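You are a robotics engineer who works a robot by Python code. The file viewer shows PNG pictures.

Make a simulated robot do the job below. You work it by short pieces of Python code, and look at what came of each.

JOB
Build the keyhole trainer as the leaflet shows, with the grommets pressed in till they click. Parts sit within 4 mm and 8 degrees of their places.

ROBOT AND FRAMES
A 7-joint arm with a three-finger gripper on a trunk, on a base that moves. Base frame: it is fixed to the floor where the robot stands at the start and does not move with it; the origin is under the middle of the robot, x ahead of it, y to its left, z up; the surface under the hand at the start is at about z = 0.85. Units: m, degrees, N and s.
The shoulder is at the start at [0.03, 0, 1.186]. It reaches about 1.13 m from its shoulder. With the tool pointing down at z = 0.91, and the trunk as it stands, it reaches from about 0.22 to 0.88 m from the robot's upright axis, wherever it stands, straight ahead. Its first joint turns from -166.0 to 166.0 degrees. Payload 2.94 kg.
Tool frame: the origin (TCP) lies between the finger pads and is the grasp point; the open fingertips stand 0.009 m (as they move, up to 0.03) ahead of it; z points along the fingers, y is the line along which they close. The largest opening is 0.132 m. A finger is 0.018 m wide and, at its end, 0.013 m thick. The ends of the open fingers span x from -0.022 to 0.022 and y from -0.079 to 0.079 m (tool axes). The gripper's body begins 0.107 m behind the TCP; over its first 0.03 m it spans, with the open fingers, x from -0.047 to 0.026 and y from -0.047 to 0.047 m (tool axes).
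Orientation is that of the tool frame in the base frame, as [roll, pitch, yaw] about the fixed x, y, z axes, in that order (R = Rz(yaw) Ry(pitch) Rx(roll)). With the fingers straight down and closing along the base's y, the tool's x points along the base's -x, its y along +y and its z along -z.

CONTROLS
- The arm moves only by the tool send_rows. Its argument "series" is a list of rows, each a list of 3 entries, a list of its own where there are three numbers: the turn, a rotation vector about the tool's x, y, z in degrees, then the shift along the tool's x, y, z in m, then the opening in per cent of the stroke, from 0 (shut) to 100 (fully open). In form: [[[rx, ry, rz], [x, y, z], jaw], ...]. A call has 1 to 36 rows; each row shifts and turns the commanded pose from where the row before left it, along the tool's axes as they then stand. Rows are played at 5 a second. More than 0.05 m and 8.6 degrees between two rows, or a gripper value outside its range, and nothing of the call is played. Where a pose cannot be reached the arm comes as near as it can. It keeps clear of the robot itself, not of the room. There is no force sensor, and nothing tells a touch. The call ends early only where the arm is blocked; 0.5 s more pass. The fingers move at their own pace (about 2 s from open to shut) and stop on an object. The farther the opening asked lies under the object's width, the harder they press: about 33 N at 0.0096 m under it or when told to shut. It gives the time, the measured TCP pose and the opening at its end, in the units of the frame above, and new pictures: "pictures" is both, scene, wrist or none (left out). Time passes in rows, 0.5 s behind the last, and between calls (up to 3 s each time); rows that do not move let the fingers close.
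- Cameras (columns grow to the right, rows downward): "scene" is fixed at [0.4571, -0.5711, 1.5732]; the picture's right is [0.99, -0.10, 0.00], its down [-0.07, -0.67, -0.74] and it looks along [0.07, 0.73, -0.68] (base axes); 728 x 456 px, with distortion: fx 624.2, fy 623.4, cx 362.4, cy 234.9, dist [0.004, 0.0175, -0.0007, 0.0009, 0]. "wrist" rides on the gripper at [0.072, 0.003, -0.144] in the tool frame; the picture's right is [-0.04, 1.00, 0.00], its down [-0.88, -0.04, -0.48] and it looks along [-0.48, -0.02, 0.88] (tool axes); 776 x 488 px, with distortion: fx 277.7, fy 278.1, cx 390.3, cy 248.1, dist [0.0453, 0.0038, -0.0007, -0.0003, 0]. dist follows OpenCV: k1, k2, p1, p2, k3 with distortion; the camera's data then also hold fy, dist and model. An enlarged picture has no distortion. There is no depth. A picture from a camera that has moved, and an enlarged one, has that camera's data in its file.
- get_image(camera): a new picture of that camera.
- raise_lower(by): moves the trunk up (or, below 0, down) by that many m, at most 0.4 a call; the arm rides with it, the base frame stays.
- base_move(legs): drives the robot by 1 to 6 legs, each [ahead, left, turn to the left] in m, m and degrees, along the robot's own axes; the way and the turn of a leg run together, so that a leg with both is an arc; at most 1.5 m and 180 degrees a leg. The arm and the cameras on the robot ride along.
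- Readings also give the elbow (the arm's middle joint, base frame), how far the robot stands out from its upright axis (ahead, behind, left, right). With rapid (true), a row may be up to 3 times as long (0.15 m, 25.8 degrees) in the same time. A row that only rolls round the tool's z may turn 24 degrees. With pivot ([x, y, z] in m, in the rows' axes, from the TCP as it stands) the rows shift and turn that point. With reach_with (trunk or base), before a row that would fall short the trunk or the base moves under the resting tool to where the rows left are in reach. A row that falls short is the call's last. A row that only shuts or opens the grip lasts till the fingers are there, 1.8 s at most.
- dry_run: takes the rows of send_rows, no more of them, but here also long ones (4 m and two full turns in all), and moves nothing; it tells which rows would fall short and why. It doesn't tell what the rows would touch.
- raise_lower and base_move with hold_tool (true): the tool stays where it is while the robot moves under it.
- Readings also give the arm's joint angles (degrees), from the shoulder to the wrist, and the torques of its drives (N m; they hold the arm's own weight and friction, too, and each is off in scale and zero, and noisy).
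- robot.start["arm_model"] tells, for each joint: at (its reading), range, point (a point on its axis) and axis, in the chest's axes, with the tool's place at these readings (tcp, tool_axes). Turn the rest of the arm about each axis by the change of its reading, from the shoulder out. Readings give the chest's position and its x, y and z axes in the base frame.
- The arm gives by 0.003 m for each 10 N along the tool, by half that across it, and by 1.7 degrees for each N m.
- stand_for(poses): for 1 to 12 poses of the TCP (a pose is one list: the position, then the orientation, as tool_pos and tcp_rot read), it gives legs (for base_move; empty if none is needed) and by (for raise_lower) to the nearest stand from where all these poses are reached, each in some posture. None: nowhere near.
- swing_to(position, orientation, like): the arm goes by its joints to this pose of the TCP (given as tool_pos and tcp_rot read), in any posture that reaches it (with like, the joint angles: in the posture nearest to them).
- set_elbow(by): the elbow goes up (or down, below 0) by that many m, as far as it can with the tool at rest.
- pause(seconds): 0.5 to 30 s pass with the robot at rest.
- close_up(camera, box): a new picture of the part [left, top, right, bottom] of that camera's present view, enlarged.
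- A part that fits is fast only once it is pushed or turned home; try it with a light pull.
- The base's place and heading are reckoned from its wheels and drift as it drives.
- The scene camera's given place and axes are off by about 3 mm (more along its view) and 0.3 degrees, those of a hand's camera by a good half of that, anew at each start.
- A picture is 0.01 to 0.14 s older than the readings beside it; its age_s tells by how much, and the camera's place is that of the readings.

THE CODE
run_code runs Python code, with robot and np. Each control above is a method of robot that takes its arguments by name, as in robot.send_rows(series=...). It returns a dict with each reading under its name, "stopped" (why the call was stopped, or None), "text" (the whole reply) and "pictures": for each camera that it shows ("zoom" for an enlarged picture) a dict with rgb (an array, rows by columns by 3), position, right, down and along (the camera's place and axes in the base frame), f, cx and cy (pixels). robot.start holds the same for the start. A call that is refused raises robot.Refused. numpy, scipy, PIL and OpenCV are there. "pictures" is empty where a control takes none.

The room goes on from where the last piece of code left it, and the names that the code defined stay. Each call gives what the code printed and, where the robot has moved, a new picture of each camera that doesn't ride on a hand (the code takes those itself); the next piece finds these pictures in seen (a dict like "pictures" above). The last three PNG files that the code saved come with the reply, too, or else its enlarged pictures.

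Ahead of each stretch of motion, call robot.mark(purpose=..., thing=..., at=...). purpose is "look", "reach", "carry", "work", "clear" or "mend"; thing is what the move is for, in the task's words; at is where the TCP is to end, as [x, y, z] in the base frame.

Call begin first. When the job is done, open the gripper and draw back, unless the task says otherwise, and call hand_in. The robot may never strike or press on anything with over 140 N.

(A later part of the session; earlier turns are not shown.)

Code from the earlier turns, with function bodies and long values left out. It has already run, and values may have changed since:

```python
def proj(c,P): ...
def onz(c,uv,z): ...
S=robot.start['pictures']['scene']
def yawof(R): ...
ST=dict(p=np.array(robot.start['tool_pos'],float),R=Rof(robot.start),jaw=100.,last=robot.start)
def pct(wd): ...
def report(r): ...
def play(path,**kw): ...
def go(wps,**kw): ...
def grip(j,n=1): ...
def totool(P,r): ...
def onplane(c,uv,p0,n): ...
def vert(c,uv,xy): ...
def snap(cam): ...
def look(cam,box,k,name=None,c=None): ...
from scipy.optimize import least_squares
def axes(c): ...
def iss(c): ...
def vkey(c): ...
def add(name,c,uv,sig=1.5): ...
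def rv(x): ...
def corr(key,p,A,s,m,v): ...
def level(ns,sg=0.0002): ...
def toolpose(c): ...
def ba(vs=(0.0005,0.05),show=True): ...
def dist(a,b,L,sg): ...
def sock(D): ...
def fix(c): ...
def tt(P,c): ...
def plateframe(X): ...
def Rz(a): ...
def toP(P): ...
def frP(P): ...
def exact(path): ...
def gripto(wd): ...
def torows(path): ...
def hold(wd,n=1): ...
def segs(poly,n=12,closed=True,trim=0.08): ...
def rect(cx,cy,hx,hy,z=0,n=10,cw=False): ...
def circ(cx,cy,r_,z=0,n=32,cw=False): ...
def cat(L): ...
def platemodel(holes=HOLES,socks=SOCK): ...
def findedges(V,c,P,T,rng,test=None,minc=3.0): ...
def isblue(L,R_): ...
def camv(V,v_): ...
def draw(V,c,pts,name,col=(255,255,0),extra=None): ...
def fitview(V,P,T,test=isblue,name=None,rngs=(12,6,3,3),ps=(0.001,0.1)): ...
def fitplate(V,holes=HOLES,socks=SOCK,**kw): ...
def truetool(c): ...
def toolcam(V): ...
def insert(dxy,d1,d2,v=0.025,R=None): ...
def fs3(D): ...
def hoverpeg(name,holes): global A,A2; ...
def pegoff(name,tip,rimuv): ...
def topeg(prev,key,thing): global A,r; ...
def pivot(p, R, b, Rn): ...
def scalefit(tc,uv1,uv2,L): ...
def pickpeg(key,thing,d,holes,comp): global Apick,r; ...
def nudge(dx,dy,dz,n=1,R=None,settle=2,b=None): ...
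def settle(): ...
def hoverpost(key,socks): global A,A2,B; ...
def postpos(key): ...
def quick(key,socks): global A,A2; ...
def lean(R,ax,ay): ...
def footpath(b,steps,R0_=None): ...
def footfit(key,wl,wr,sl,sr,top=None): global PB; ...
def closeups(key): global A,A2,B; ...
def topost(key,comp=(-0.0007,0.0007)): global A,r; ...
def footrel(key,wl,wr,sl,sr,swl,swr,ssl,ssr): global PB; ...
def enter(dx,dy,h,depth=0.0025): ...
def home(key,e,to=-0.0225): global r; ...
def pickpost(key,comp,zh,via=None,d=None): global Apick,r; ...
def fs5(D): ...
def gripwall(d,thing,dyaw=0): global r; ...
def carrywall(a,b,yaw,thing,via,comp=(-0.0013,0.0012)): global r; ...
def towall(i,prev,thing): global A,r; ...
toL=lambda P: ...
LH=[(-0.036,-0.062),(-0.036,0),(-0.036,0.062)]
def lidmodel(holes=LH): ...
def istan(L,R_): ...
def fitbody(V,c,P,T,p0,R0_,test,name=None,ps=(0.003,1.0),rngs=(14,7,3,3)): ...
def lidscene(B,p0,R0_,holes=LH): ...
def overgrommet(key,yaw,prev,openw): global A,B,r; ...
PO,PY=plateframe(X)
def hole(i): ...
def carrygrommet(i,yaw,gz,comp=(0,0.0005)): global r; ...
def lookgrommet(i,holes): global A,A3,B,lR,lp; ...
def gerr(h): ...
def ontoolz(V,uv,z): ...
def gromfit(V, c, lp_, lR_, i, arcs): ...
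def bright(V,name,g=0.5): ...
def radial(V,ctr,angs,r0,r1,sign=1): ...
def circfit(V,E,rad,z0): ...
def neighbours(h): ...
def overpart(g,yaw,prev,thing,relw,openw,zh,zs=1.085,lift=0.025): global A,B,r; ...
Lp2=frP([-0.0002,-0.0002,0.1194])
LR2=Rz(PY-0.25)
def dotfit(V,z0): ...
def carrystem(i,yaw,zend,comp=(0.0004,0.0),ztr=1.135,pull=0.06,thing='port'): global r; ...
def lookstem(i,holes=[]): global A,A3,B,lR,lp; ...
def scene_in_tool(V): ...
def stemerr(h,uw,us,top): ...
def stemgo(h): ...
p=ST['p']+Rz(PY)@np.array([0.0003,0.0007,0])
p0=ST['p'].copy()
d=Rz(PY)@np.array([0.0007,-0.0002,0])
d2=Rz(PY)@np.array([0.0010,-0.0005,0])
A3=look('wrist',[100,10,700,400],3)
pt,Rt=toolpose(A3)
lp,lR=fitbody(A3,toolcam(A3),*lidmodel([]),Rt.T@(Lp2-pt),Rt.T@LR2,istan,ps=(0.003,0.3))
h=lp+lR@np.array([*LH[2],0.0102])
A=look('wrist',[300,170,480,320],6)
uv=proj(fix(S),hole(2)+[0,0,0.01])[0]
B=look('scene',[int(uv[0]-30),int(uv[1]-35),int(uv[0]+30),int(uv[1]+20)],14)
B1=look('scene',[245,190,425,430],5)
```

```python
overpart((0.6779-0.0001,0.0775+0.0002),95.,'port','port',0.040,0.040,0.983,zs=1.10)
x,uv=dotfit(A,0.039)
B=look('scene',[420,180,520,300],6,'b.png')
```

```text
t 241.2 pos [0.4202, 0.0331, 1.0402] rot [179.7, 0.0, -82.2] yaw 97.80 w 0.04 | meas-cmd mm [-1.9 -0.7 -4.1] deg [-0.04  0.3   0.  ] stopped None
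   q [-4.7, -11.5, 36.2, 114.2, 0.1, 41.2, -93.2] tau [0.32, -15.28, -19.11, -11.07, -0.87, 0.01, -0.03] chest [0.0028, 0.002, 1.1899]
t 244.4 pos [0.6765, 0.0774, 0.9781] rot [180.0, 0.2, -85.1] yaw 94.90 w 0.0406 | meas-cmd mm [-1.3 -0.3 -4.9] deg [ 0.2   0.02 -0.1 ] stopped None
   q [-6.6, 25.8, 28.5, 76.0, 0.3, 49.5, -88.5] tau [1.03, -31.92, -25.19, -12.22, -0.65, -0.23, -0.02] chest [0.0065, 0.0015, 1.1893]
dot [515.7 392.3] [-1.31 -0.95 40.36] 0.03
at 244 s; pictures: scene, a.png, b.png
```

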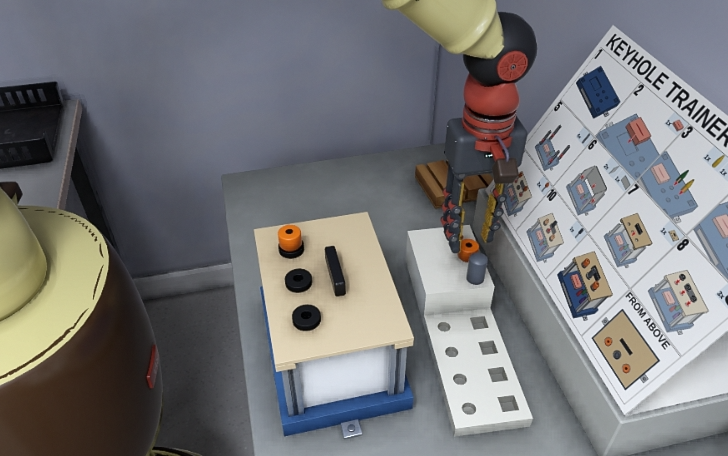

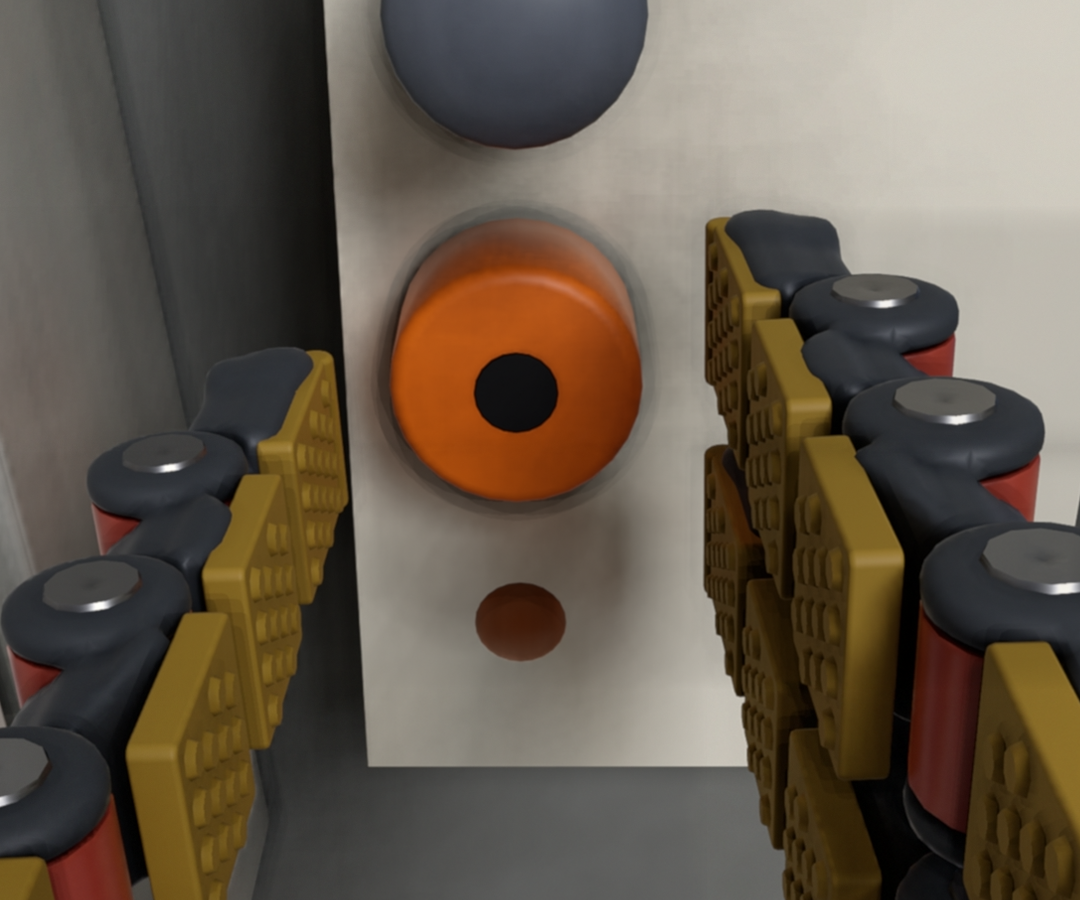

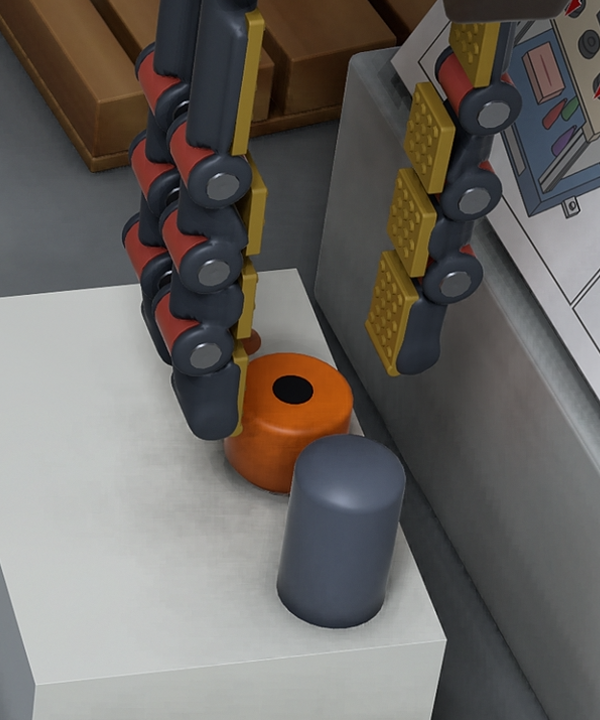

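```python
tgt=ST['p']+np.array([0.0009,0.0013,-0.0286])
robot.mark(purpose='reach',thing='port',at=tgt.tolist())
r=go([(tgt+[0,0,0.012],None,None,0.07),(tgt,None,None,0.04)],rnd=0.004)
A=look('wrist',[300,170,480,320],6,'a.png')
x,uv=dotfit(A,0.011)
if abs(x[0])<0.002 and abs(x[1])<0.002 and 0.008<x[2]<0.016:
    r=gripto(0.0235)
    A=look('wrist',[300,170,480,320],6,'a.png'); x,uv=dotfit(A,0.011)
B=look('scene',[420,180,520,300],6,'b.png')
B1=look('scene',[245,190,425,430],5,'c.png'); p_,R_=lidscene(B1,Lp2,LR2,[])
```

```text
t 245.8 pos [0.6773, 0.0785, 0.9518] rot [180.0, 0.2, -85.1] yaw 94.90 w 0.0398 | meas-cmd mm [-1.4 -0.5 -2.6] deg [ 0.2   0.02 -0.1 ] stopped None
   q [-6.8, 27.6, 29.6, 75.7, 0.3, 46.9, -88.4] tau [1.08, -31.98, -24.97, -12.79, -0.65, -0.29, 0.07] chest [0.0063, 0.0015, 1.1893]
dot [512.9 362.1] [ 0.41 -0.75 11.42] 0.04
t 247.0 pos [0.6776, 0.0786, 0.952] rot [180.0, 0.1, -85.1] yaw 94.90 w 0.029 | meas-cmd mm [-1.1 -0.4 -2.4] deg [ 0.1   0.01 -0.1 ] stopped None
   q [-6.8, 27.7, 29.5, 75.6, 0.2, 47.0, -88.3] tau [1.0, -32.41, -24.68, -11.78, -0.64, -0.16, -0.1] chest [0.0064, 0.0015, 1.1893]
dot [522.4 361.1] [ 0.47  0.22 11.46] 0.04
fit n 150 med 0.02 d [ 0.02 -0.31  0.56 -0.07 -0.04 -0.04] sd [0.2  1.46 0.82 0.48 0.31 0.12]
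lid [ -0.2  -0.5 120. ] [-0.08 -0.03 -0.29]
at 247 s; pictures: scene, a.png, b.png, c.png
```

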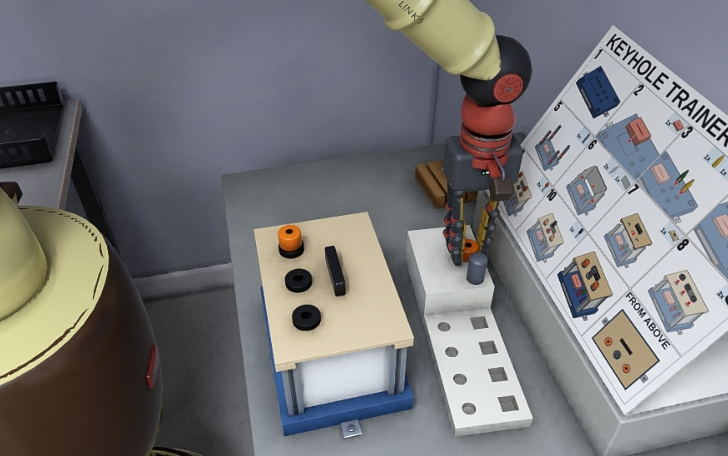

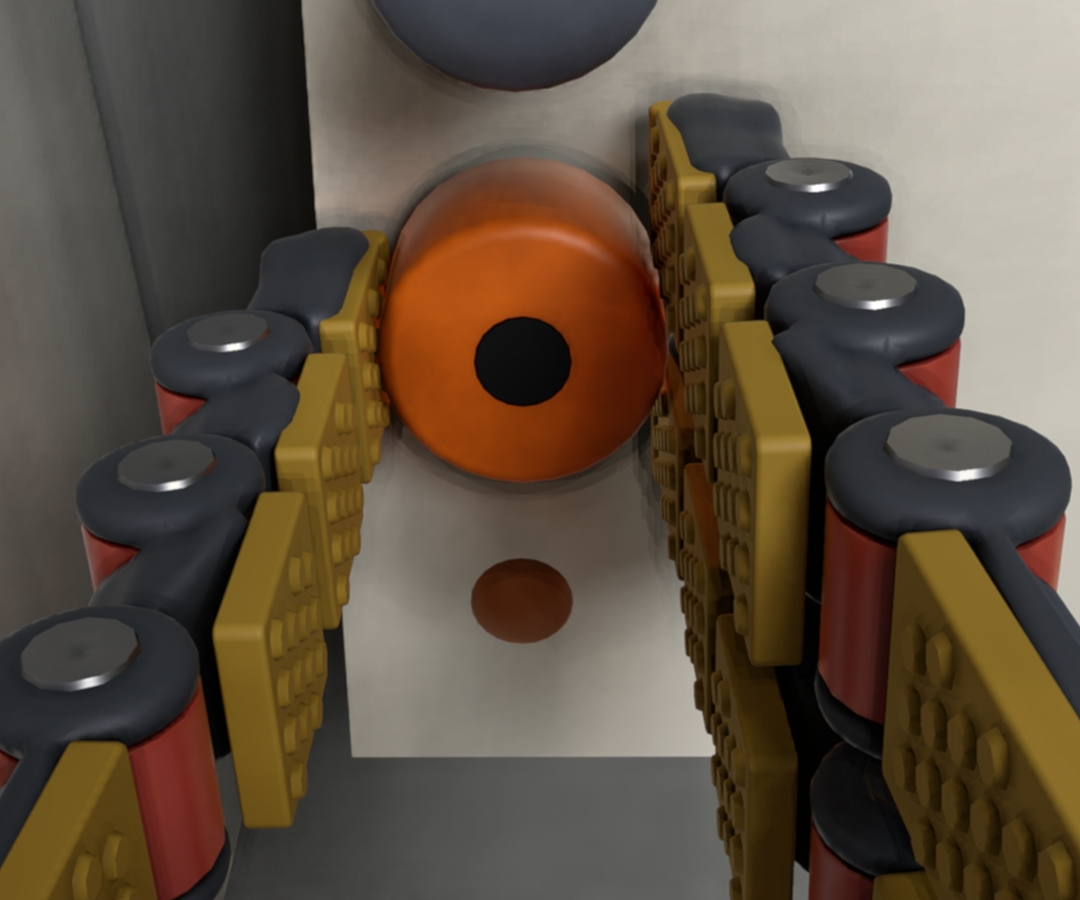

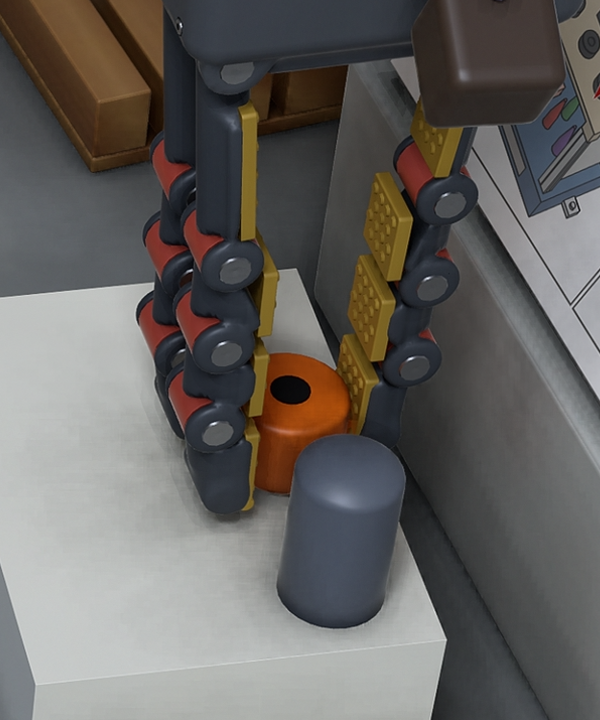

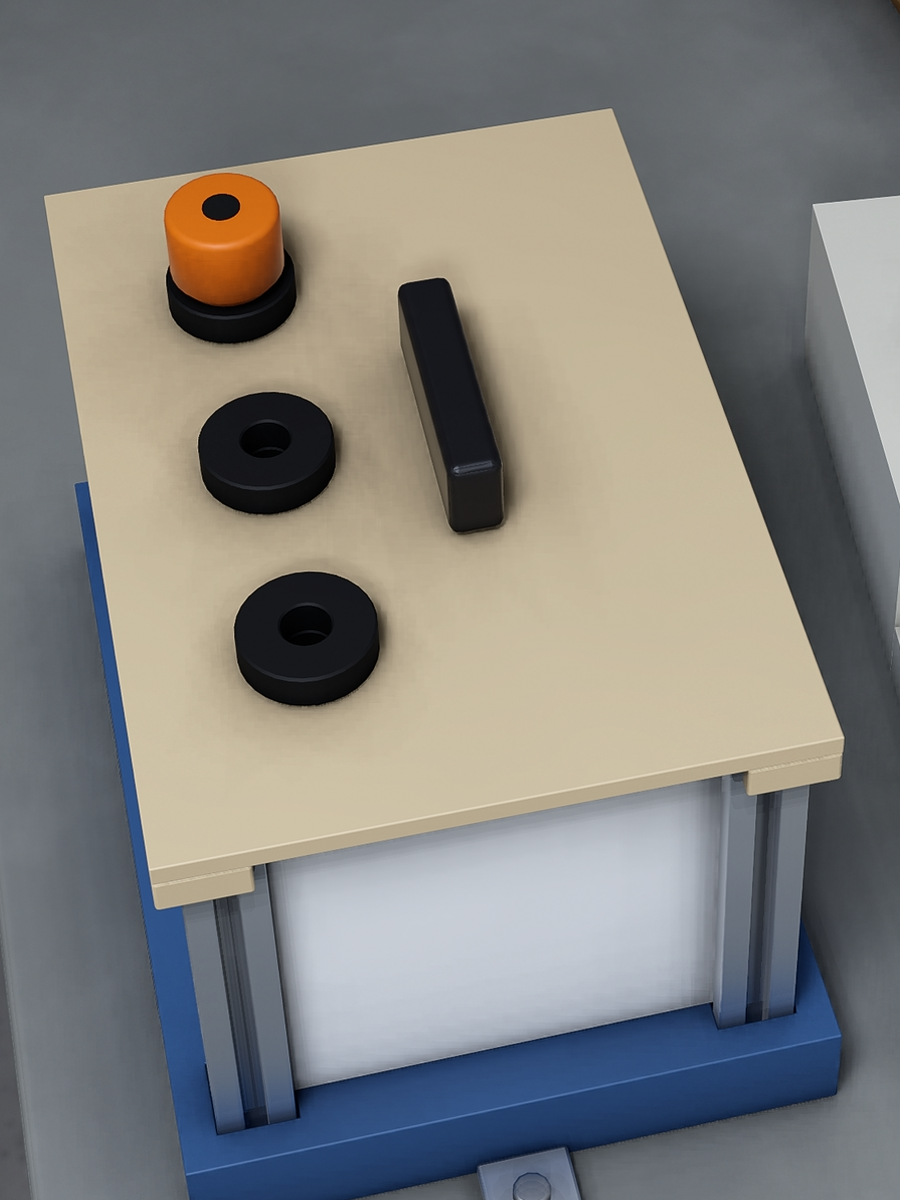

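```python
PT=x.copy()
carrystem(0,97.8,1.1125,comp=(0.0001,0.002),ztr=1.14)
h=lookstem(0)
print(proj(toolcam(A),h), proj(fix(B),hole(0)+[0,0,0.0102]))
```

```text
t 251.6 pos [0.436, -0.0885, 1.1091] rot [179.6, -0.1, -82.4] yaw 97.60 w 0.029 | meas-cmd mm [-1.3 -0.4 -3.4] deg [-0.15  0.38 -0.2 ] stopped None
   q [12.3, -12.1, 31.2, 109.8, 0.0, 51.2, -109.9] tau [0.81, -16.4, -19.84, -12.99, -0.73, -0.23, -0.09] chest [0.0032, -0.0002, 1.1907]
fit n 150 med 0.14 d [-0.23 -0.02  1.25  0.08  0.27  0.11] sd [0.05 0.1  0.15 0.15 0.07 0.05]
bore mouth in tool [  1.78  -0.97 101.95] lid normal [-0.25  0.42]
[[379.2875 393.6948]] [[400.6398 520.0678]]
at 252 s; pictures: scene, a.png
```

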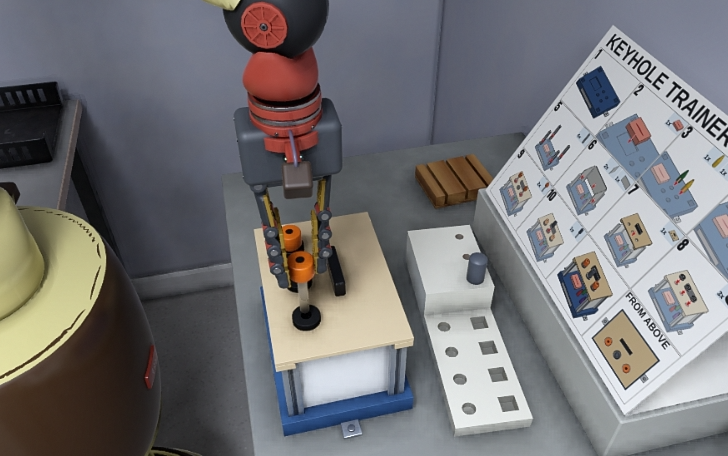

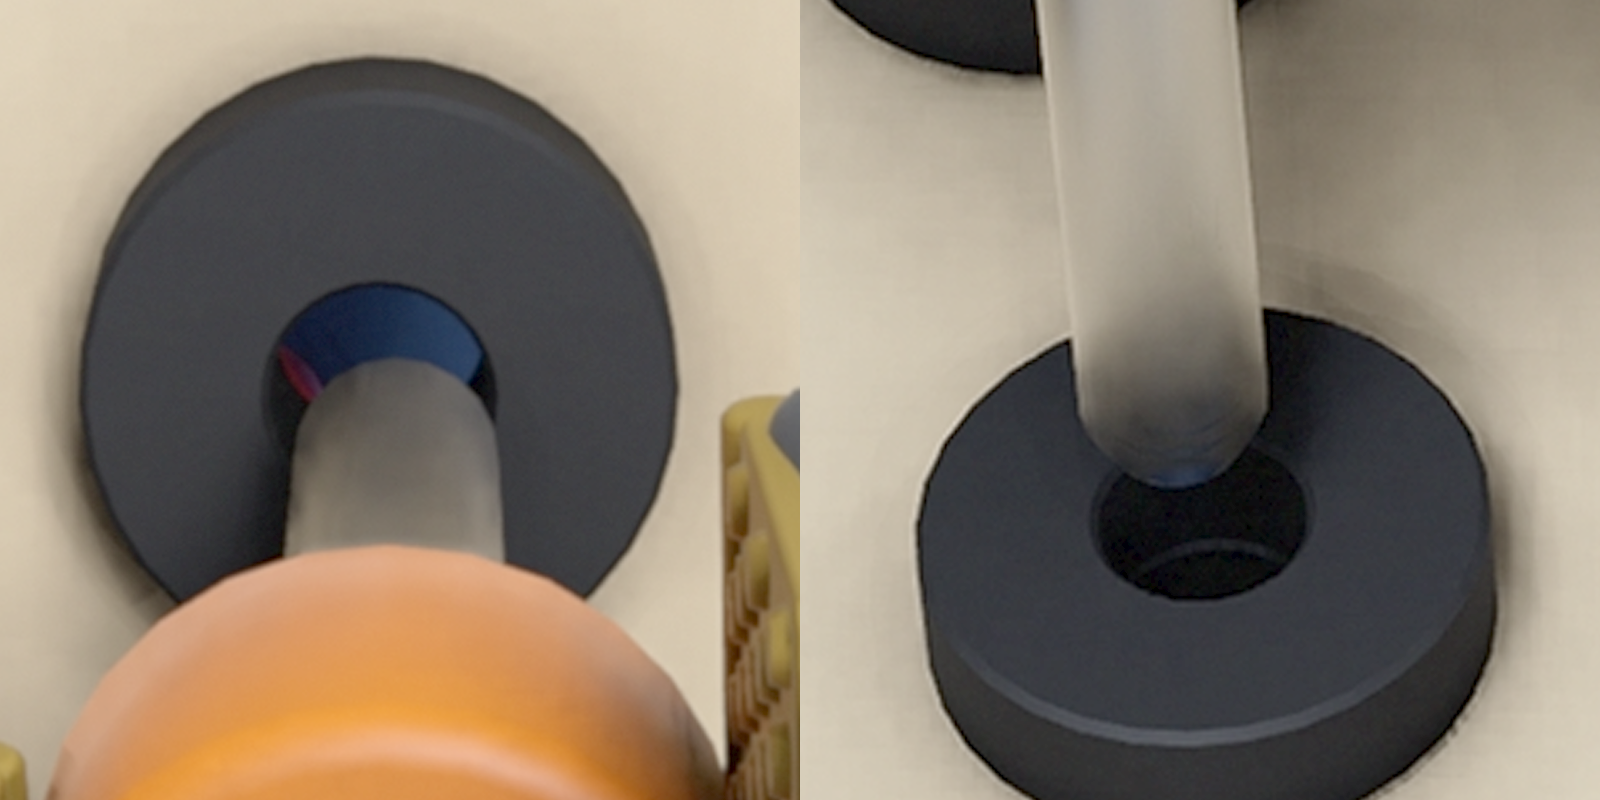

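```python
SH,e,ht=stemerr(h,(395.5,457),(374,411),PT)
print(onz(toolcam(A),(380,394),h[2])*1000)
```

```text
shoulder in tool [ 0.81 -0.05 92.99] [0.0, 0.0] axis tilt deg [ 0.24 -0.19]
to go (plate) [ 0.85 -0.93] shoulder height 8.97
[[  1.7627  -0.9298 101.9478]]
at 252 s; pictures: none, as the robot has not moved
```

```python
r=nudge(0.001,-0.0009,-0.0048,n=2,settle=0)
h=lookstem(0); e,ht=stemgo(h)
```

```text
t 252.3 pos [0.4374, -0.0888, 1.105] rot [179.6, 0.0, -82.4] yaw 97.60 w 0.029 | meas-cmd mm [-1.   0.1 -2.7] deg [-0.05  0.4  -0.2 ] stopped None
   q [12.4, -11.7, 31.5, 109.6, 0.1, 50.6, -110.1] tau [1.75, -16.72, -19.95, -11.99, -0.73, -0.24, -0.11] chest [0.0034, -0.0002, 1.1907]
fit n 150 med 0.11 d [ 0.51 -0.94 -0.68  0.13  0.19  0.07] sd [0.05 0.09 0.15 0.14 0.07 0.05]
bore mouth in tool [ 0.87  0.29 97.27] lid normal [-0.27  0.4 ]
to go (plate) [-0.37 -0.04] shoulder height 4.27
at 252 s; pictures: scene, a.png
```

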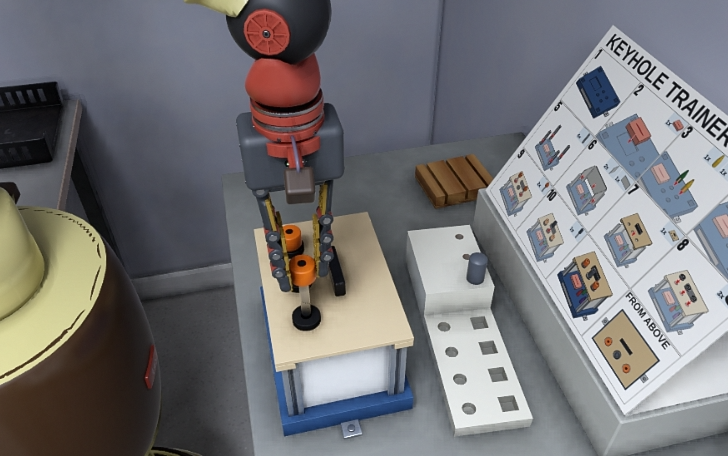

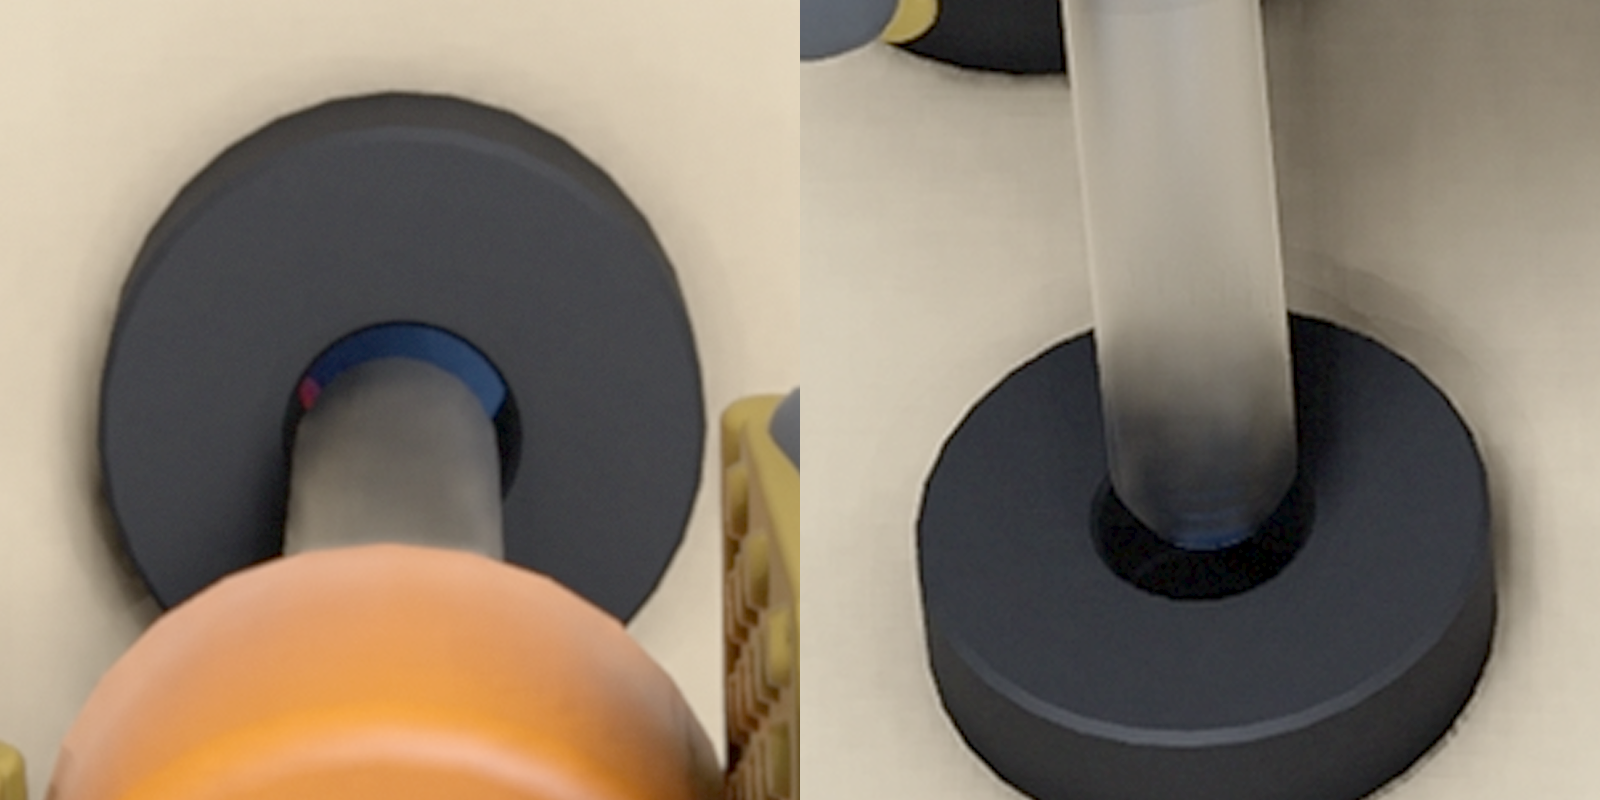

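```python
p=ST['p']+Rz(PY)@np.array([-0.0001,0.0,0])
r=play([(p-[0,0,d],ST['R'],ST['jaw']) for d in (0.0015,0.0045,0.008,0.011)])
h=lookstem(0); e,ht=stemgo(h)
def headlook(i,name='b.png'):
    global A3,lp,lR,B
    A3=look('wrist',[100,10,700,400],3); pt,Rt=toolpose(A3)
    lp,lR=fitbody(A3,toolcam(A3),*lidmodel([]),Rt.T@(Lp2-pt),Rt.T@LR2,istan,ps=(0.003,0.3))
    h=lp+lR@np.array([*LH[i],0.0102]); print('mouth in tool',np.round(h*1000,2))
    uv=proj(fix(S),hole(i)+[0,0,0.01])[0]
    B=look('scene',[int(uv[0]-30),int(uv[1]-45),int(uv[0]+30),int(uv[1]+20)],13); bright(B,name,0.7); return h
if ht<-0.005 and r['tool_pos'][2]-ST['p'][2]<-0.001:
    D=h[2]-(PT[2]+0.0237)+0.0008
    p0=ST['p'].copy(); d=Rz(PY)@np.array([e[0]*0.7+0.0002,e[1]*0.7,0]); d2=d+Rz(PY)@np.array([0.0005,-0.0002,0])
    r=go([(p0+d-[0,0,0.010],None,None,0.04),(p0+d2-[0,0,D-0.009],None,None,0.05),(p0+d2-[0,0,D],None,None,0.022)],rnd=0.003)
    h=headlook(0)
    A=look('wrist',[300,170,480,320],6); x,uv=dotfit(A,0.011)
```

```text
t 253.4 pos [0.4369, -0.0882, 1.0941] rot [179.6, 0.0, -82.4] yaw 97.60 w 0.029 | meas-cmd mm [-1.4  0.7 -2.6] deg [-0.05  0.4  -0.2 ] stopped None
   q [12.4, -11.2, 32.3, 110.0, 0.0, 49.1, -110.0] tau [0.51, -16.67, -20.2, -12.25, -0.76, -0.19, 0.02] chest [0.0033, -0.0002, 1.1907]
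fit n 149 med 0.11 d [ 0.25 -0.56  0.2   0.03  0.26  0.07] sd [0.05 0.09 0.14 0.14 0.07 0.05]
bore mouth in tool [ 1.05 -0.22 85.81] lid normal [-0.26  0.46]
to go (plate) [ 0.23 -0.27] shoulder height -7.17
t 255.1 pos [0.4398, -0.0877, 1.0418] rot [180.0, 0.0, -82.4] yaw 97.60 w 0.029 | meas-cmd mm [ 0.6  1.4 -3.4] deg [-0.   0.  -0.2] stopped None
   q [12.4, -8.4, 35.8, 110.4, 0.1, 42.0, -110.1] tau [0.41, -16.25, -19.18, -10.86, -0.62, -0.46, -0.06] chest [0.0031, -0.0002, 1.1908]
fit n 135 med 0.11 d [-0.77 -1.42  0.18  0.02  0.1   0.05] sd [0.04 0.08 0.1  0.11 0.05 0.04]
mouth in tool [ 0.56  0.67 35.19]
dot [522.5 360.9] [ 0.5   0.23 11.42] 0.04
at 255 s; pictures: scene, a.png, b.png
```

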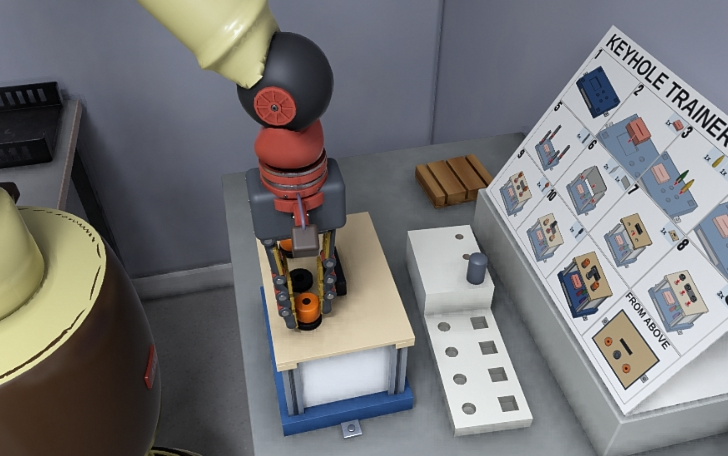

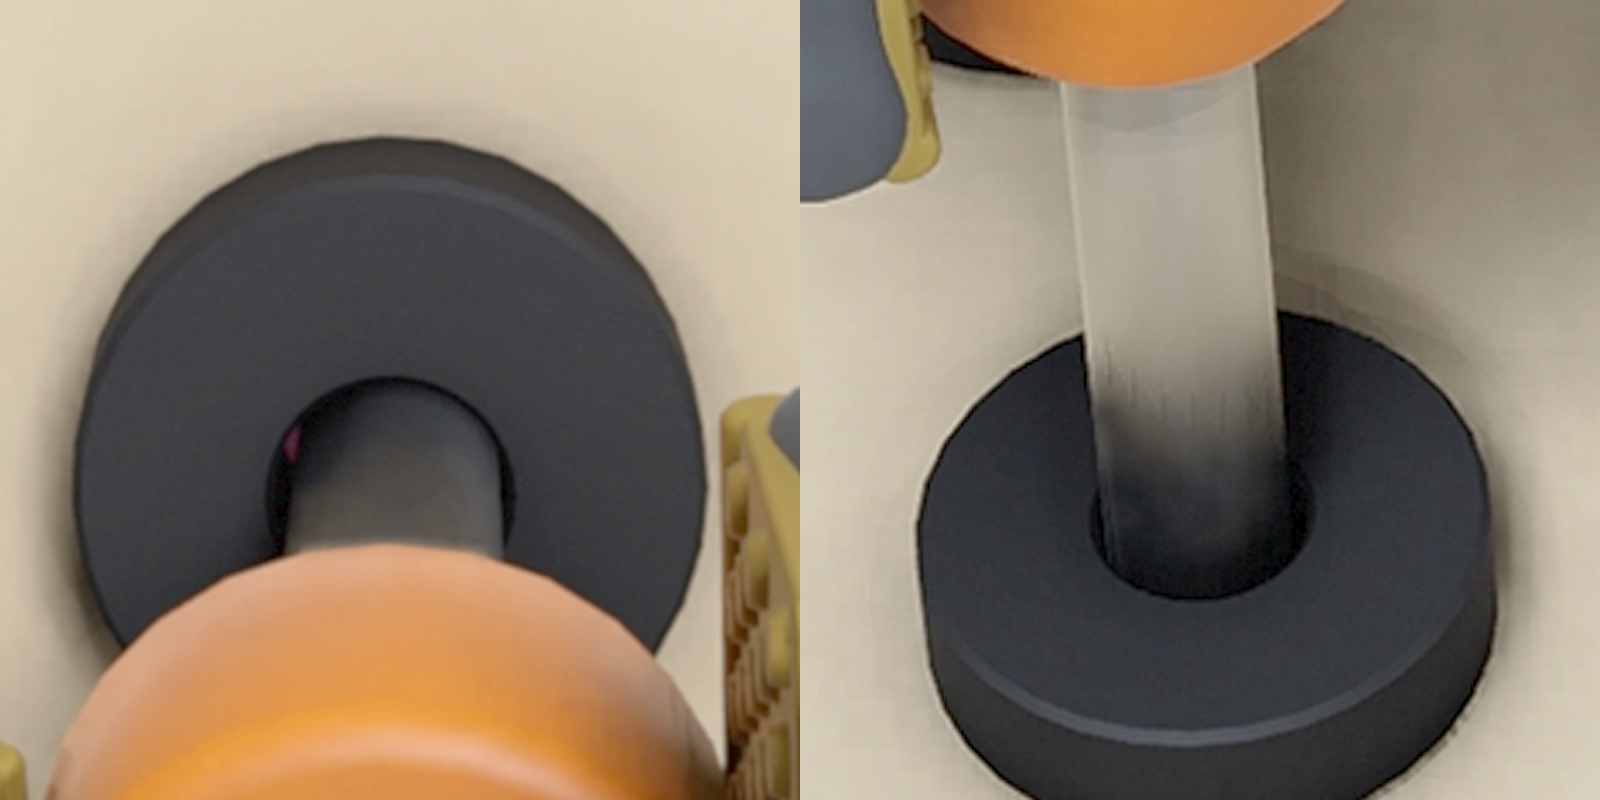

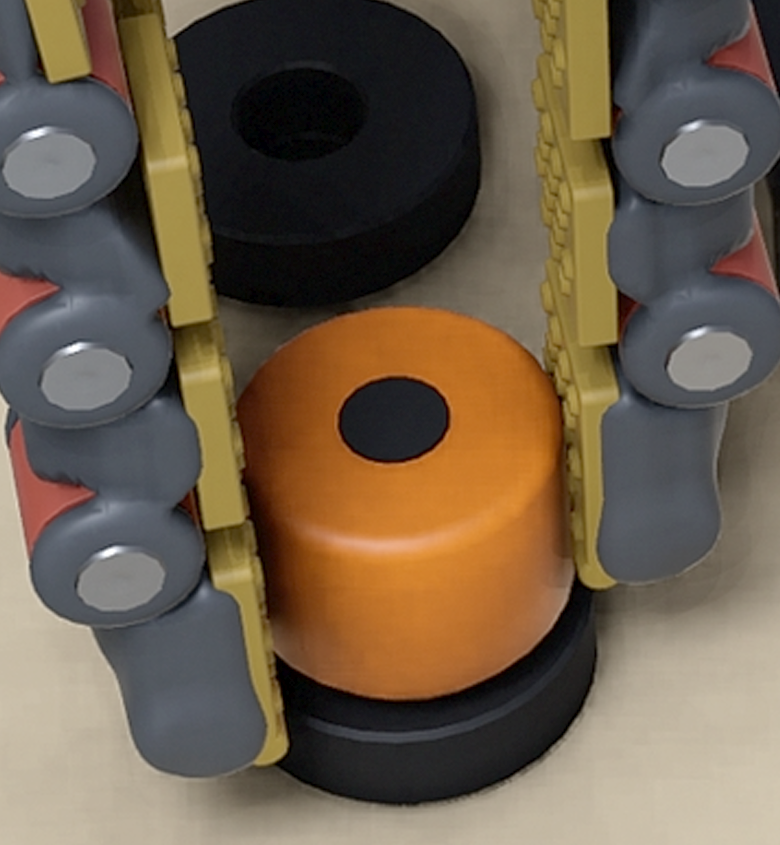

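```python
overpart((0.6797,0.0330),95.,'port','scope',0.040,0.037,0.999,zs=1.10)
B=look('scene',[440,200,530,300],7,'b.png')
B1=look('scene',[245,190,425,430],5,'c.png'); p_,R_=lidscene(B1,Lp2,LR2,[])
```

```text
t 256.1 pos [0.4392, -0.0884, 1.041] rot [179.9, 0.0, -82.4] yaw 97.60 w 0.0401 | meas-cmd mm [-0.   0.7 -4.2] deg [-0.01  0.1  -0.2 ] stopped None
   q [12.5, -8.3, 35.9, 110.5, 0.1, 41.9, -110.2] tau [0.78, -17.03, -20.11, -11.52, -0.72, -0.24, 0.03] chest [0.0033, -0.0003, 1.1907]
t 259.5 pos [0.6803, 0.0325, 0.9946] rot [179.9, 0.1, -85.3] yaw 94.70 w 0.0371 | meas-cmd mm [ 0.6 -0.5 -4.4] deg [ 0.09  0.11 -0.3 ] stopped None
   q [-2.8, 24.7, 28.1, 76.1, 0.1, 50.8, -92.0] tau [1.41, -31.89, -24.47, -12.34, -0.7, -0.28, -0.02] chest [0.006, 0.0014, 1.1901]
fit n 150 med 0.02 d [ 0.09 -0.27  0.55 -0.07 -0.04  0.02] sd [0.2  1.46 0.82 0.48 0.31 0.12]
lid [ -0.1  -0.5 120. ] [-0.08 -0.03 -0.23]
at 260 s; pictures: scene, a.png, b.png, c.png
```

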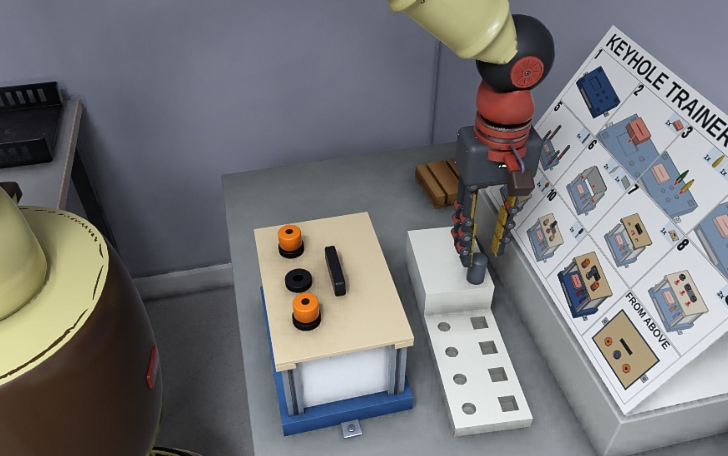

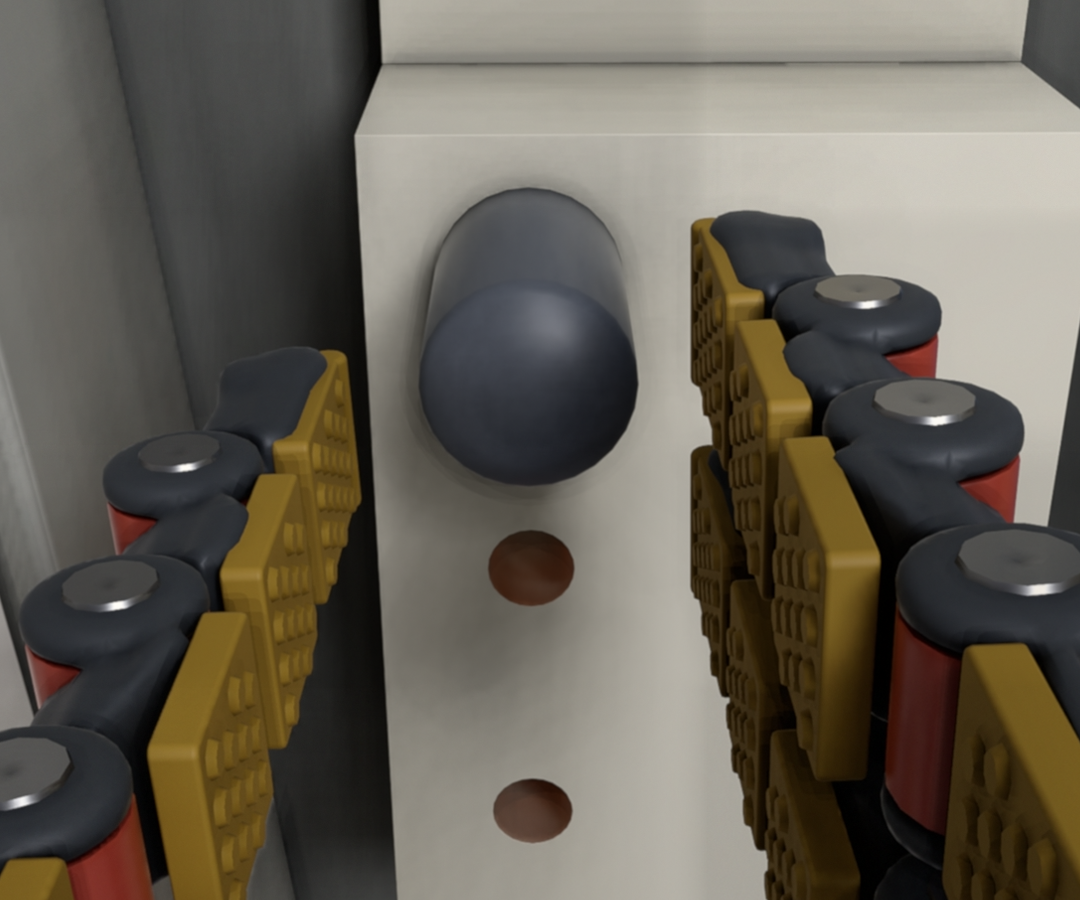

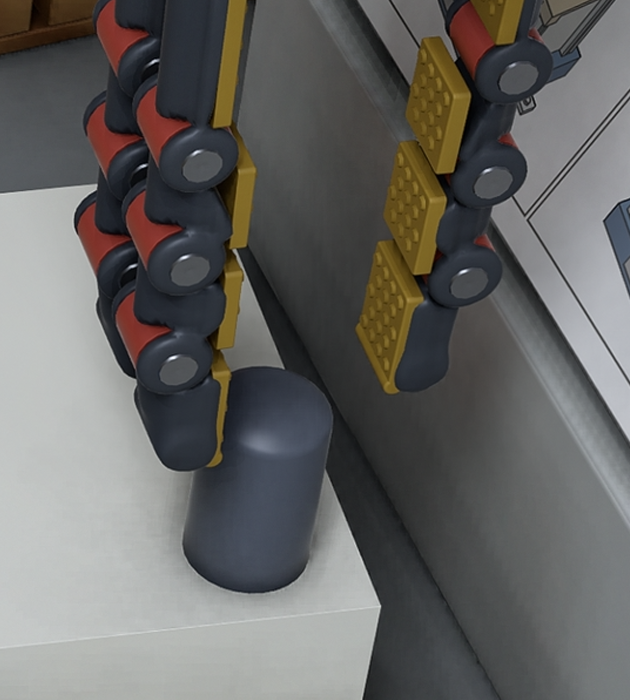

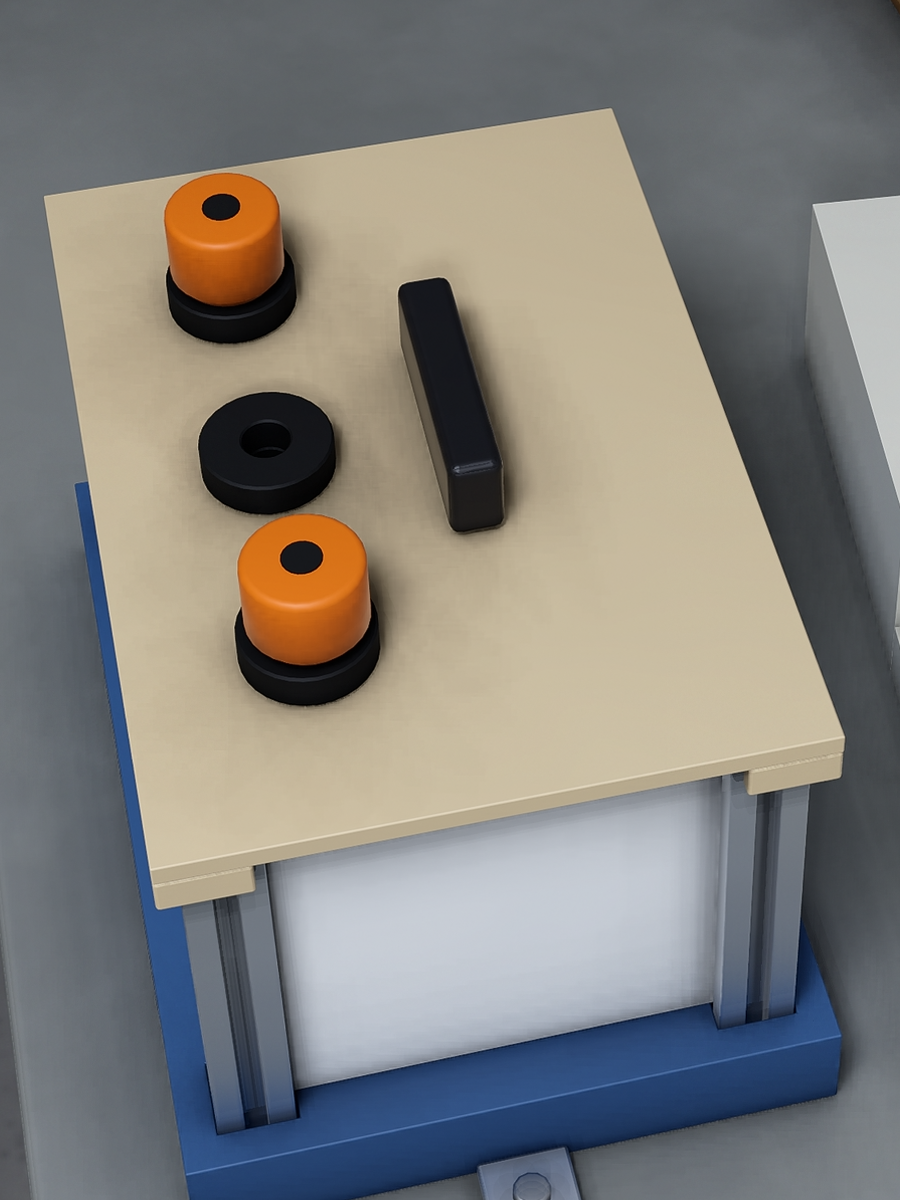

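```python
E=radial(A,(529,383),np.arange(10,171,4),85,130); print('top rim',circfit(A,E,0.013,0.04))
E2=radial(A,(528,280),np.arange(205,336,4),75,110); print('foot rim',circfit(A,E2,0.013,0.08))
tc=toolcam(A)
for z in (0.079,): 
    P=onz(tc,E2,z); so=least_squares(lambda x:np.hypot(P[:,0]-x[0],P[:,1]-x[1])-x[2],[0,0,0.012],x_scale=1e-3); print(z,so.x*1000)
print('rack holes',onz(tc,[(531.5,568),(532.5,810)],0.0795)*1000)
```

```text
top rim (array([-1.84,  0.46, 43.52]), np.float64(0.03))
foot rim (array([-0.17,  0.38, 78.56]), np.float64(0.02))
0.079 [-0.3139  0.3678 13.0269]
rack holes [[-45.274   -1.2646  79.5   ]
 [-90.0563  -3.1035  79.5   ]]
at 260 s; pictures: none, as the robot has not moved
```

```python
tgt=ST['p']+np.array([0.0000,0.0004,-0.031])
robot.mark(purpose='reach',thing='scope',at=tgt.tolist())
r=go([(tgt+[0,0,0.012],None,None,0.07),(tgt,None,None,0.04)],rnd=0.004)
def scopefit():
    global A
    A=look('wrist',[300,170,480,320],6,'a.png'); tc=toolcam(A)
    c=proj(tc,np.array([0,0.0003,0.048]))[0]; E2=radial(A,c,np.arange(215,326,4),85,130); f=circfit(A,E2,0.013,0.048)
    c=proj(tc,np.array([0,0.0003,0.010]))[0]; E=radial(A,c,np.arange(35,146,4),95,150); t=circfit(A,E,0.013,0.01); print('foot',f,'top',t); return f[0]/1000,t[0]/1000
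f_,t_=scopefit()
if abs(f_[0])<0.0025 and abs(f_[1])<0.002:
    r=gripto(0.0195); f_,t_=scopefit()
B=look('scene',[440,200,530,300],7,'b.png')
```

```text
t 260.9 pos [0.6794, 0.0334, 0.9637] rot [179.9, 0.1, -85.3] yaw 94.70 w 0.0371 | meas-cmd mm [-0.3  0.  -4.3] deg [ 0.09  0.11 -0.3 ] stopped None
   q [-2.8, 26.4, 29.4, 76.0, 0.1, 48.0, -92.0] tau [1.26, -32.42, -23.96, -12.09, -0.74, -0.32, -0.03] chest [0.0061, 0.0014, 1.1901]
foot (array([ 0.18, -0.39, 48.69]), np.float64(0.02)) top (array([-2.  , -0.48, 13.75]), np.float64(0.03))
t 261.9 pos [0.6794, 0.0334, 0.964] rot [179.9, 0.0, -85.3] yaw 94.70 w 0.0254 | meas-cmd mm [-0.3  0.  -4. ] deg [-0.01  0.1  -0.3 ] stopped None
   q [-2.8, 26.4, 29.3, 76.0, 0.1, 48.1, -91.9] tau [0.98, -32.12, -25.22, -12.05, -0.71, -0.08, 0.01] chest [0.0061, 0.0014, 1.1901]
foot (array([ 1.38,  0.27, 44.75]), np.float64(0.38)) top (array([-1.32,  0.26, 12.75]), np.float64(0.03))
at 262 s; pictures: scene, a.png, b.png
```

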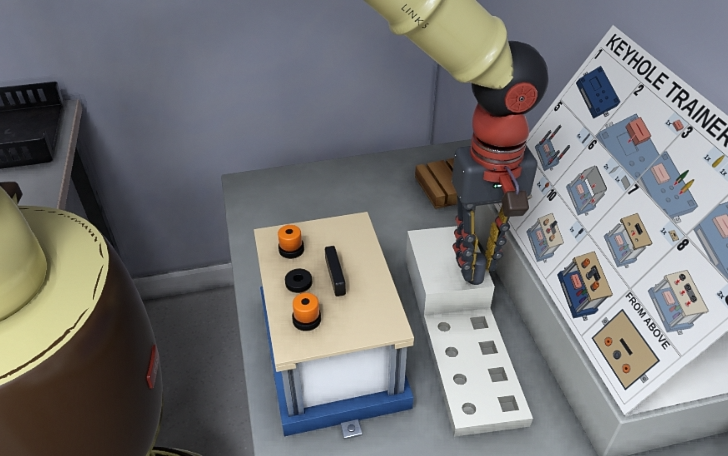

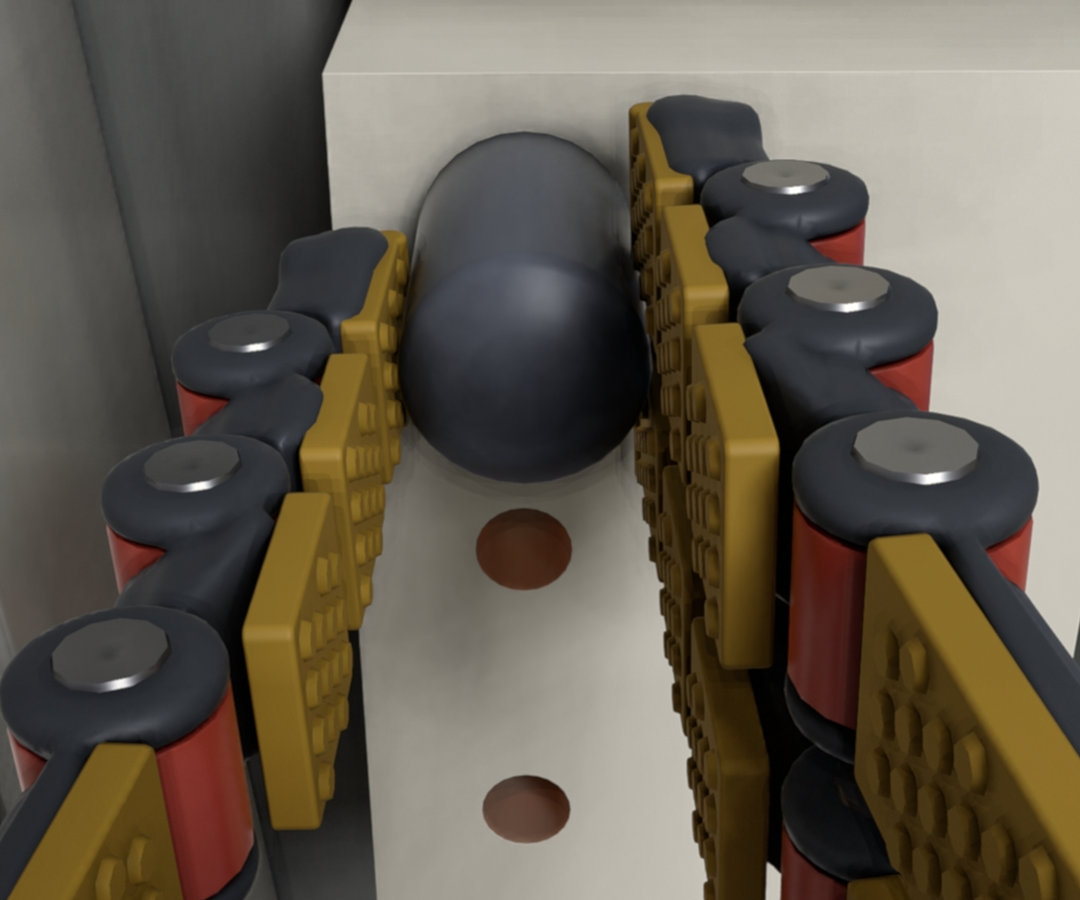

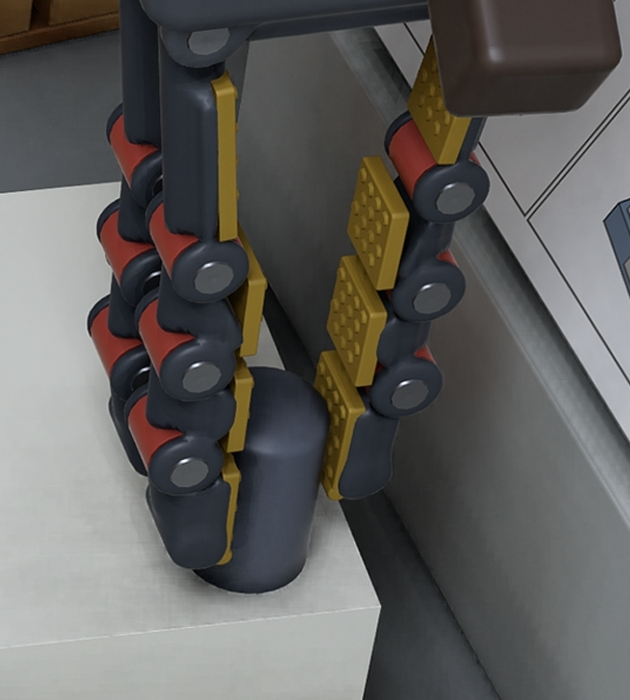

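```python
PT=np.array([0.0002,0.00025,0.009]); Lp2=frP([-0.0001,-0.0002,0.1194])
carrystem(1,97.8,1.127,comp=(0.0003,0.0008),ztr=1.152,thing='scope')
h=lookstem(1)
print(proj(toolcam(A),h), proj(fix(B),hole(1)+[0,0,0.0102]))
```

```text
t 265.7 pos [0.4291, -0.0286, 1.1246] rot [179.9, 0.1, -82.2] yaw 97.80 w 0.0254 | meas-cmd mm [-0.4 -0.8 -2.4] deg [0.09 0.11 0.  ] stopped None
   q [4.2, -15.1, 30.7, 111.5, 0.2, 52.9, -102.1] tau [0.77, -14.79, -19.09, -13.18, -0.67, -0.23, 0.06] chest [0.0029, 0.0014, 1.1893]
fit n 155 med 0.27 d [ 1.08  0.44 -0.26  0.35  0.42  0.02] sd [0.06 0.11 0.12 0.2  0.12 0.05]
bore mouth in tool [  0.23  -0.72 117.79] lid normal [-0.39  0.54]
[[387.7955 343.9895]] [[401.3122 517.405 ]]
at 266 s; pictures: scene, a.png
```

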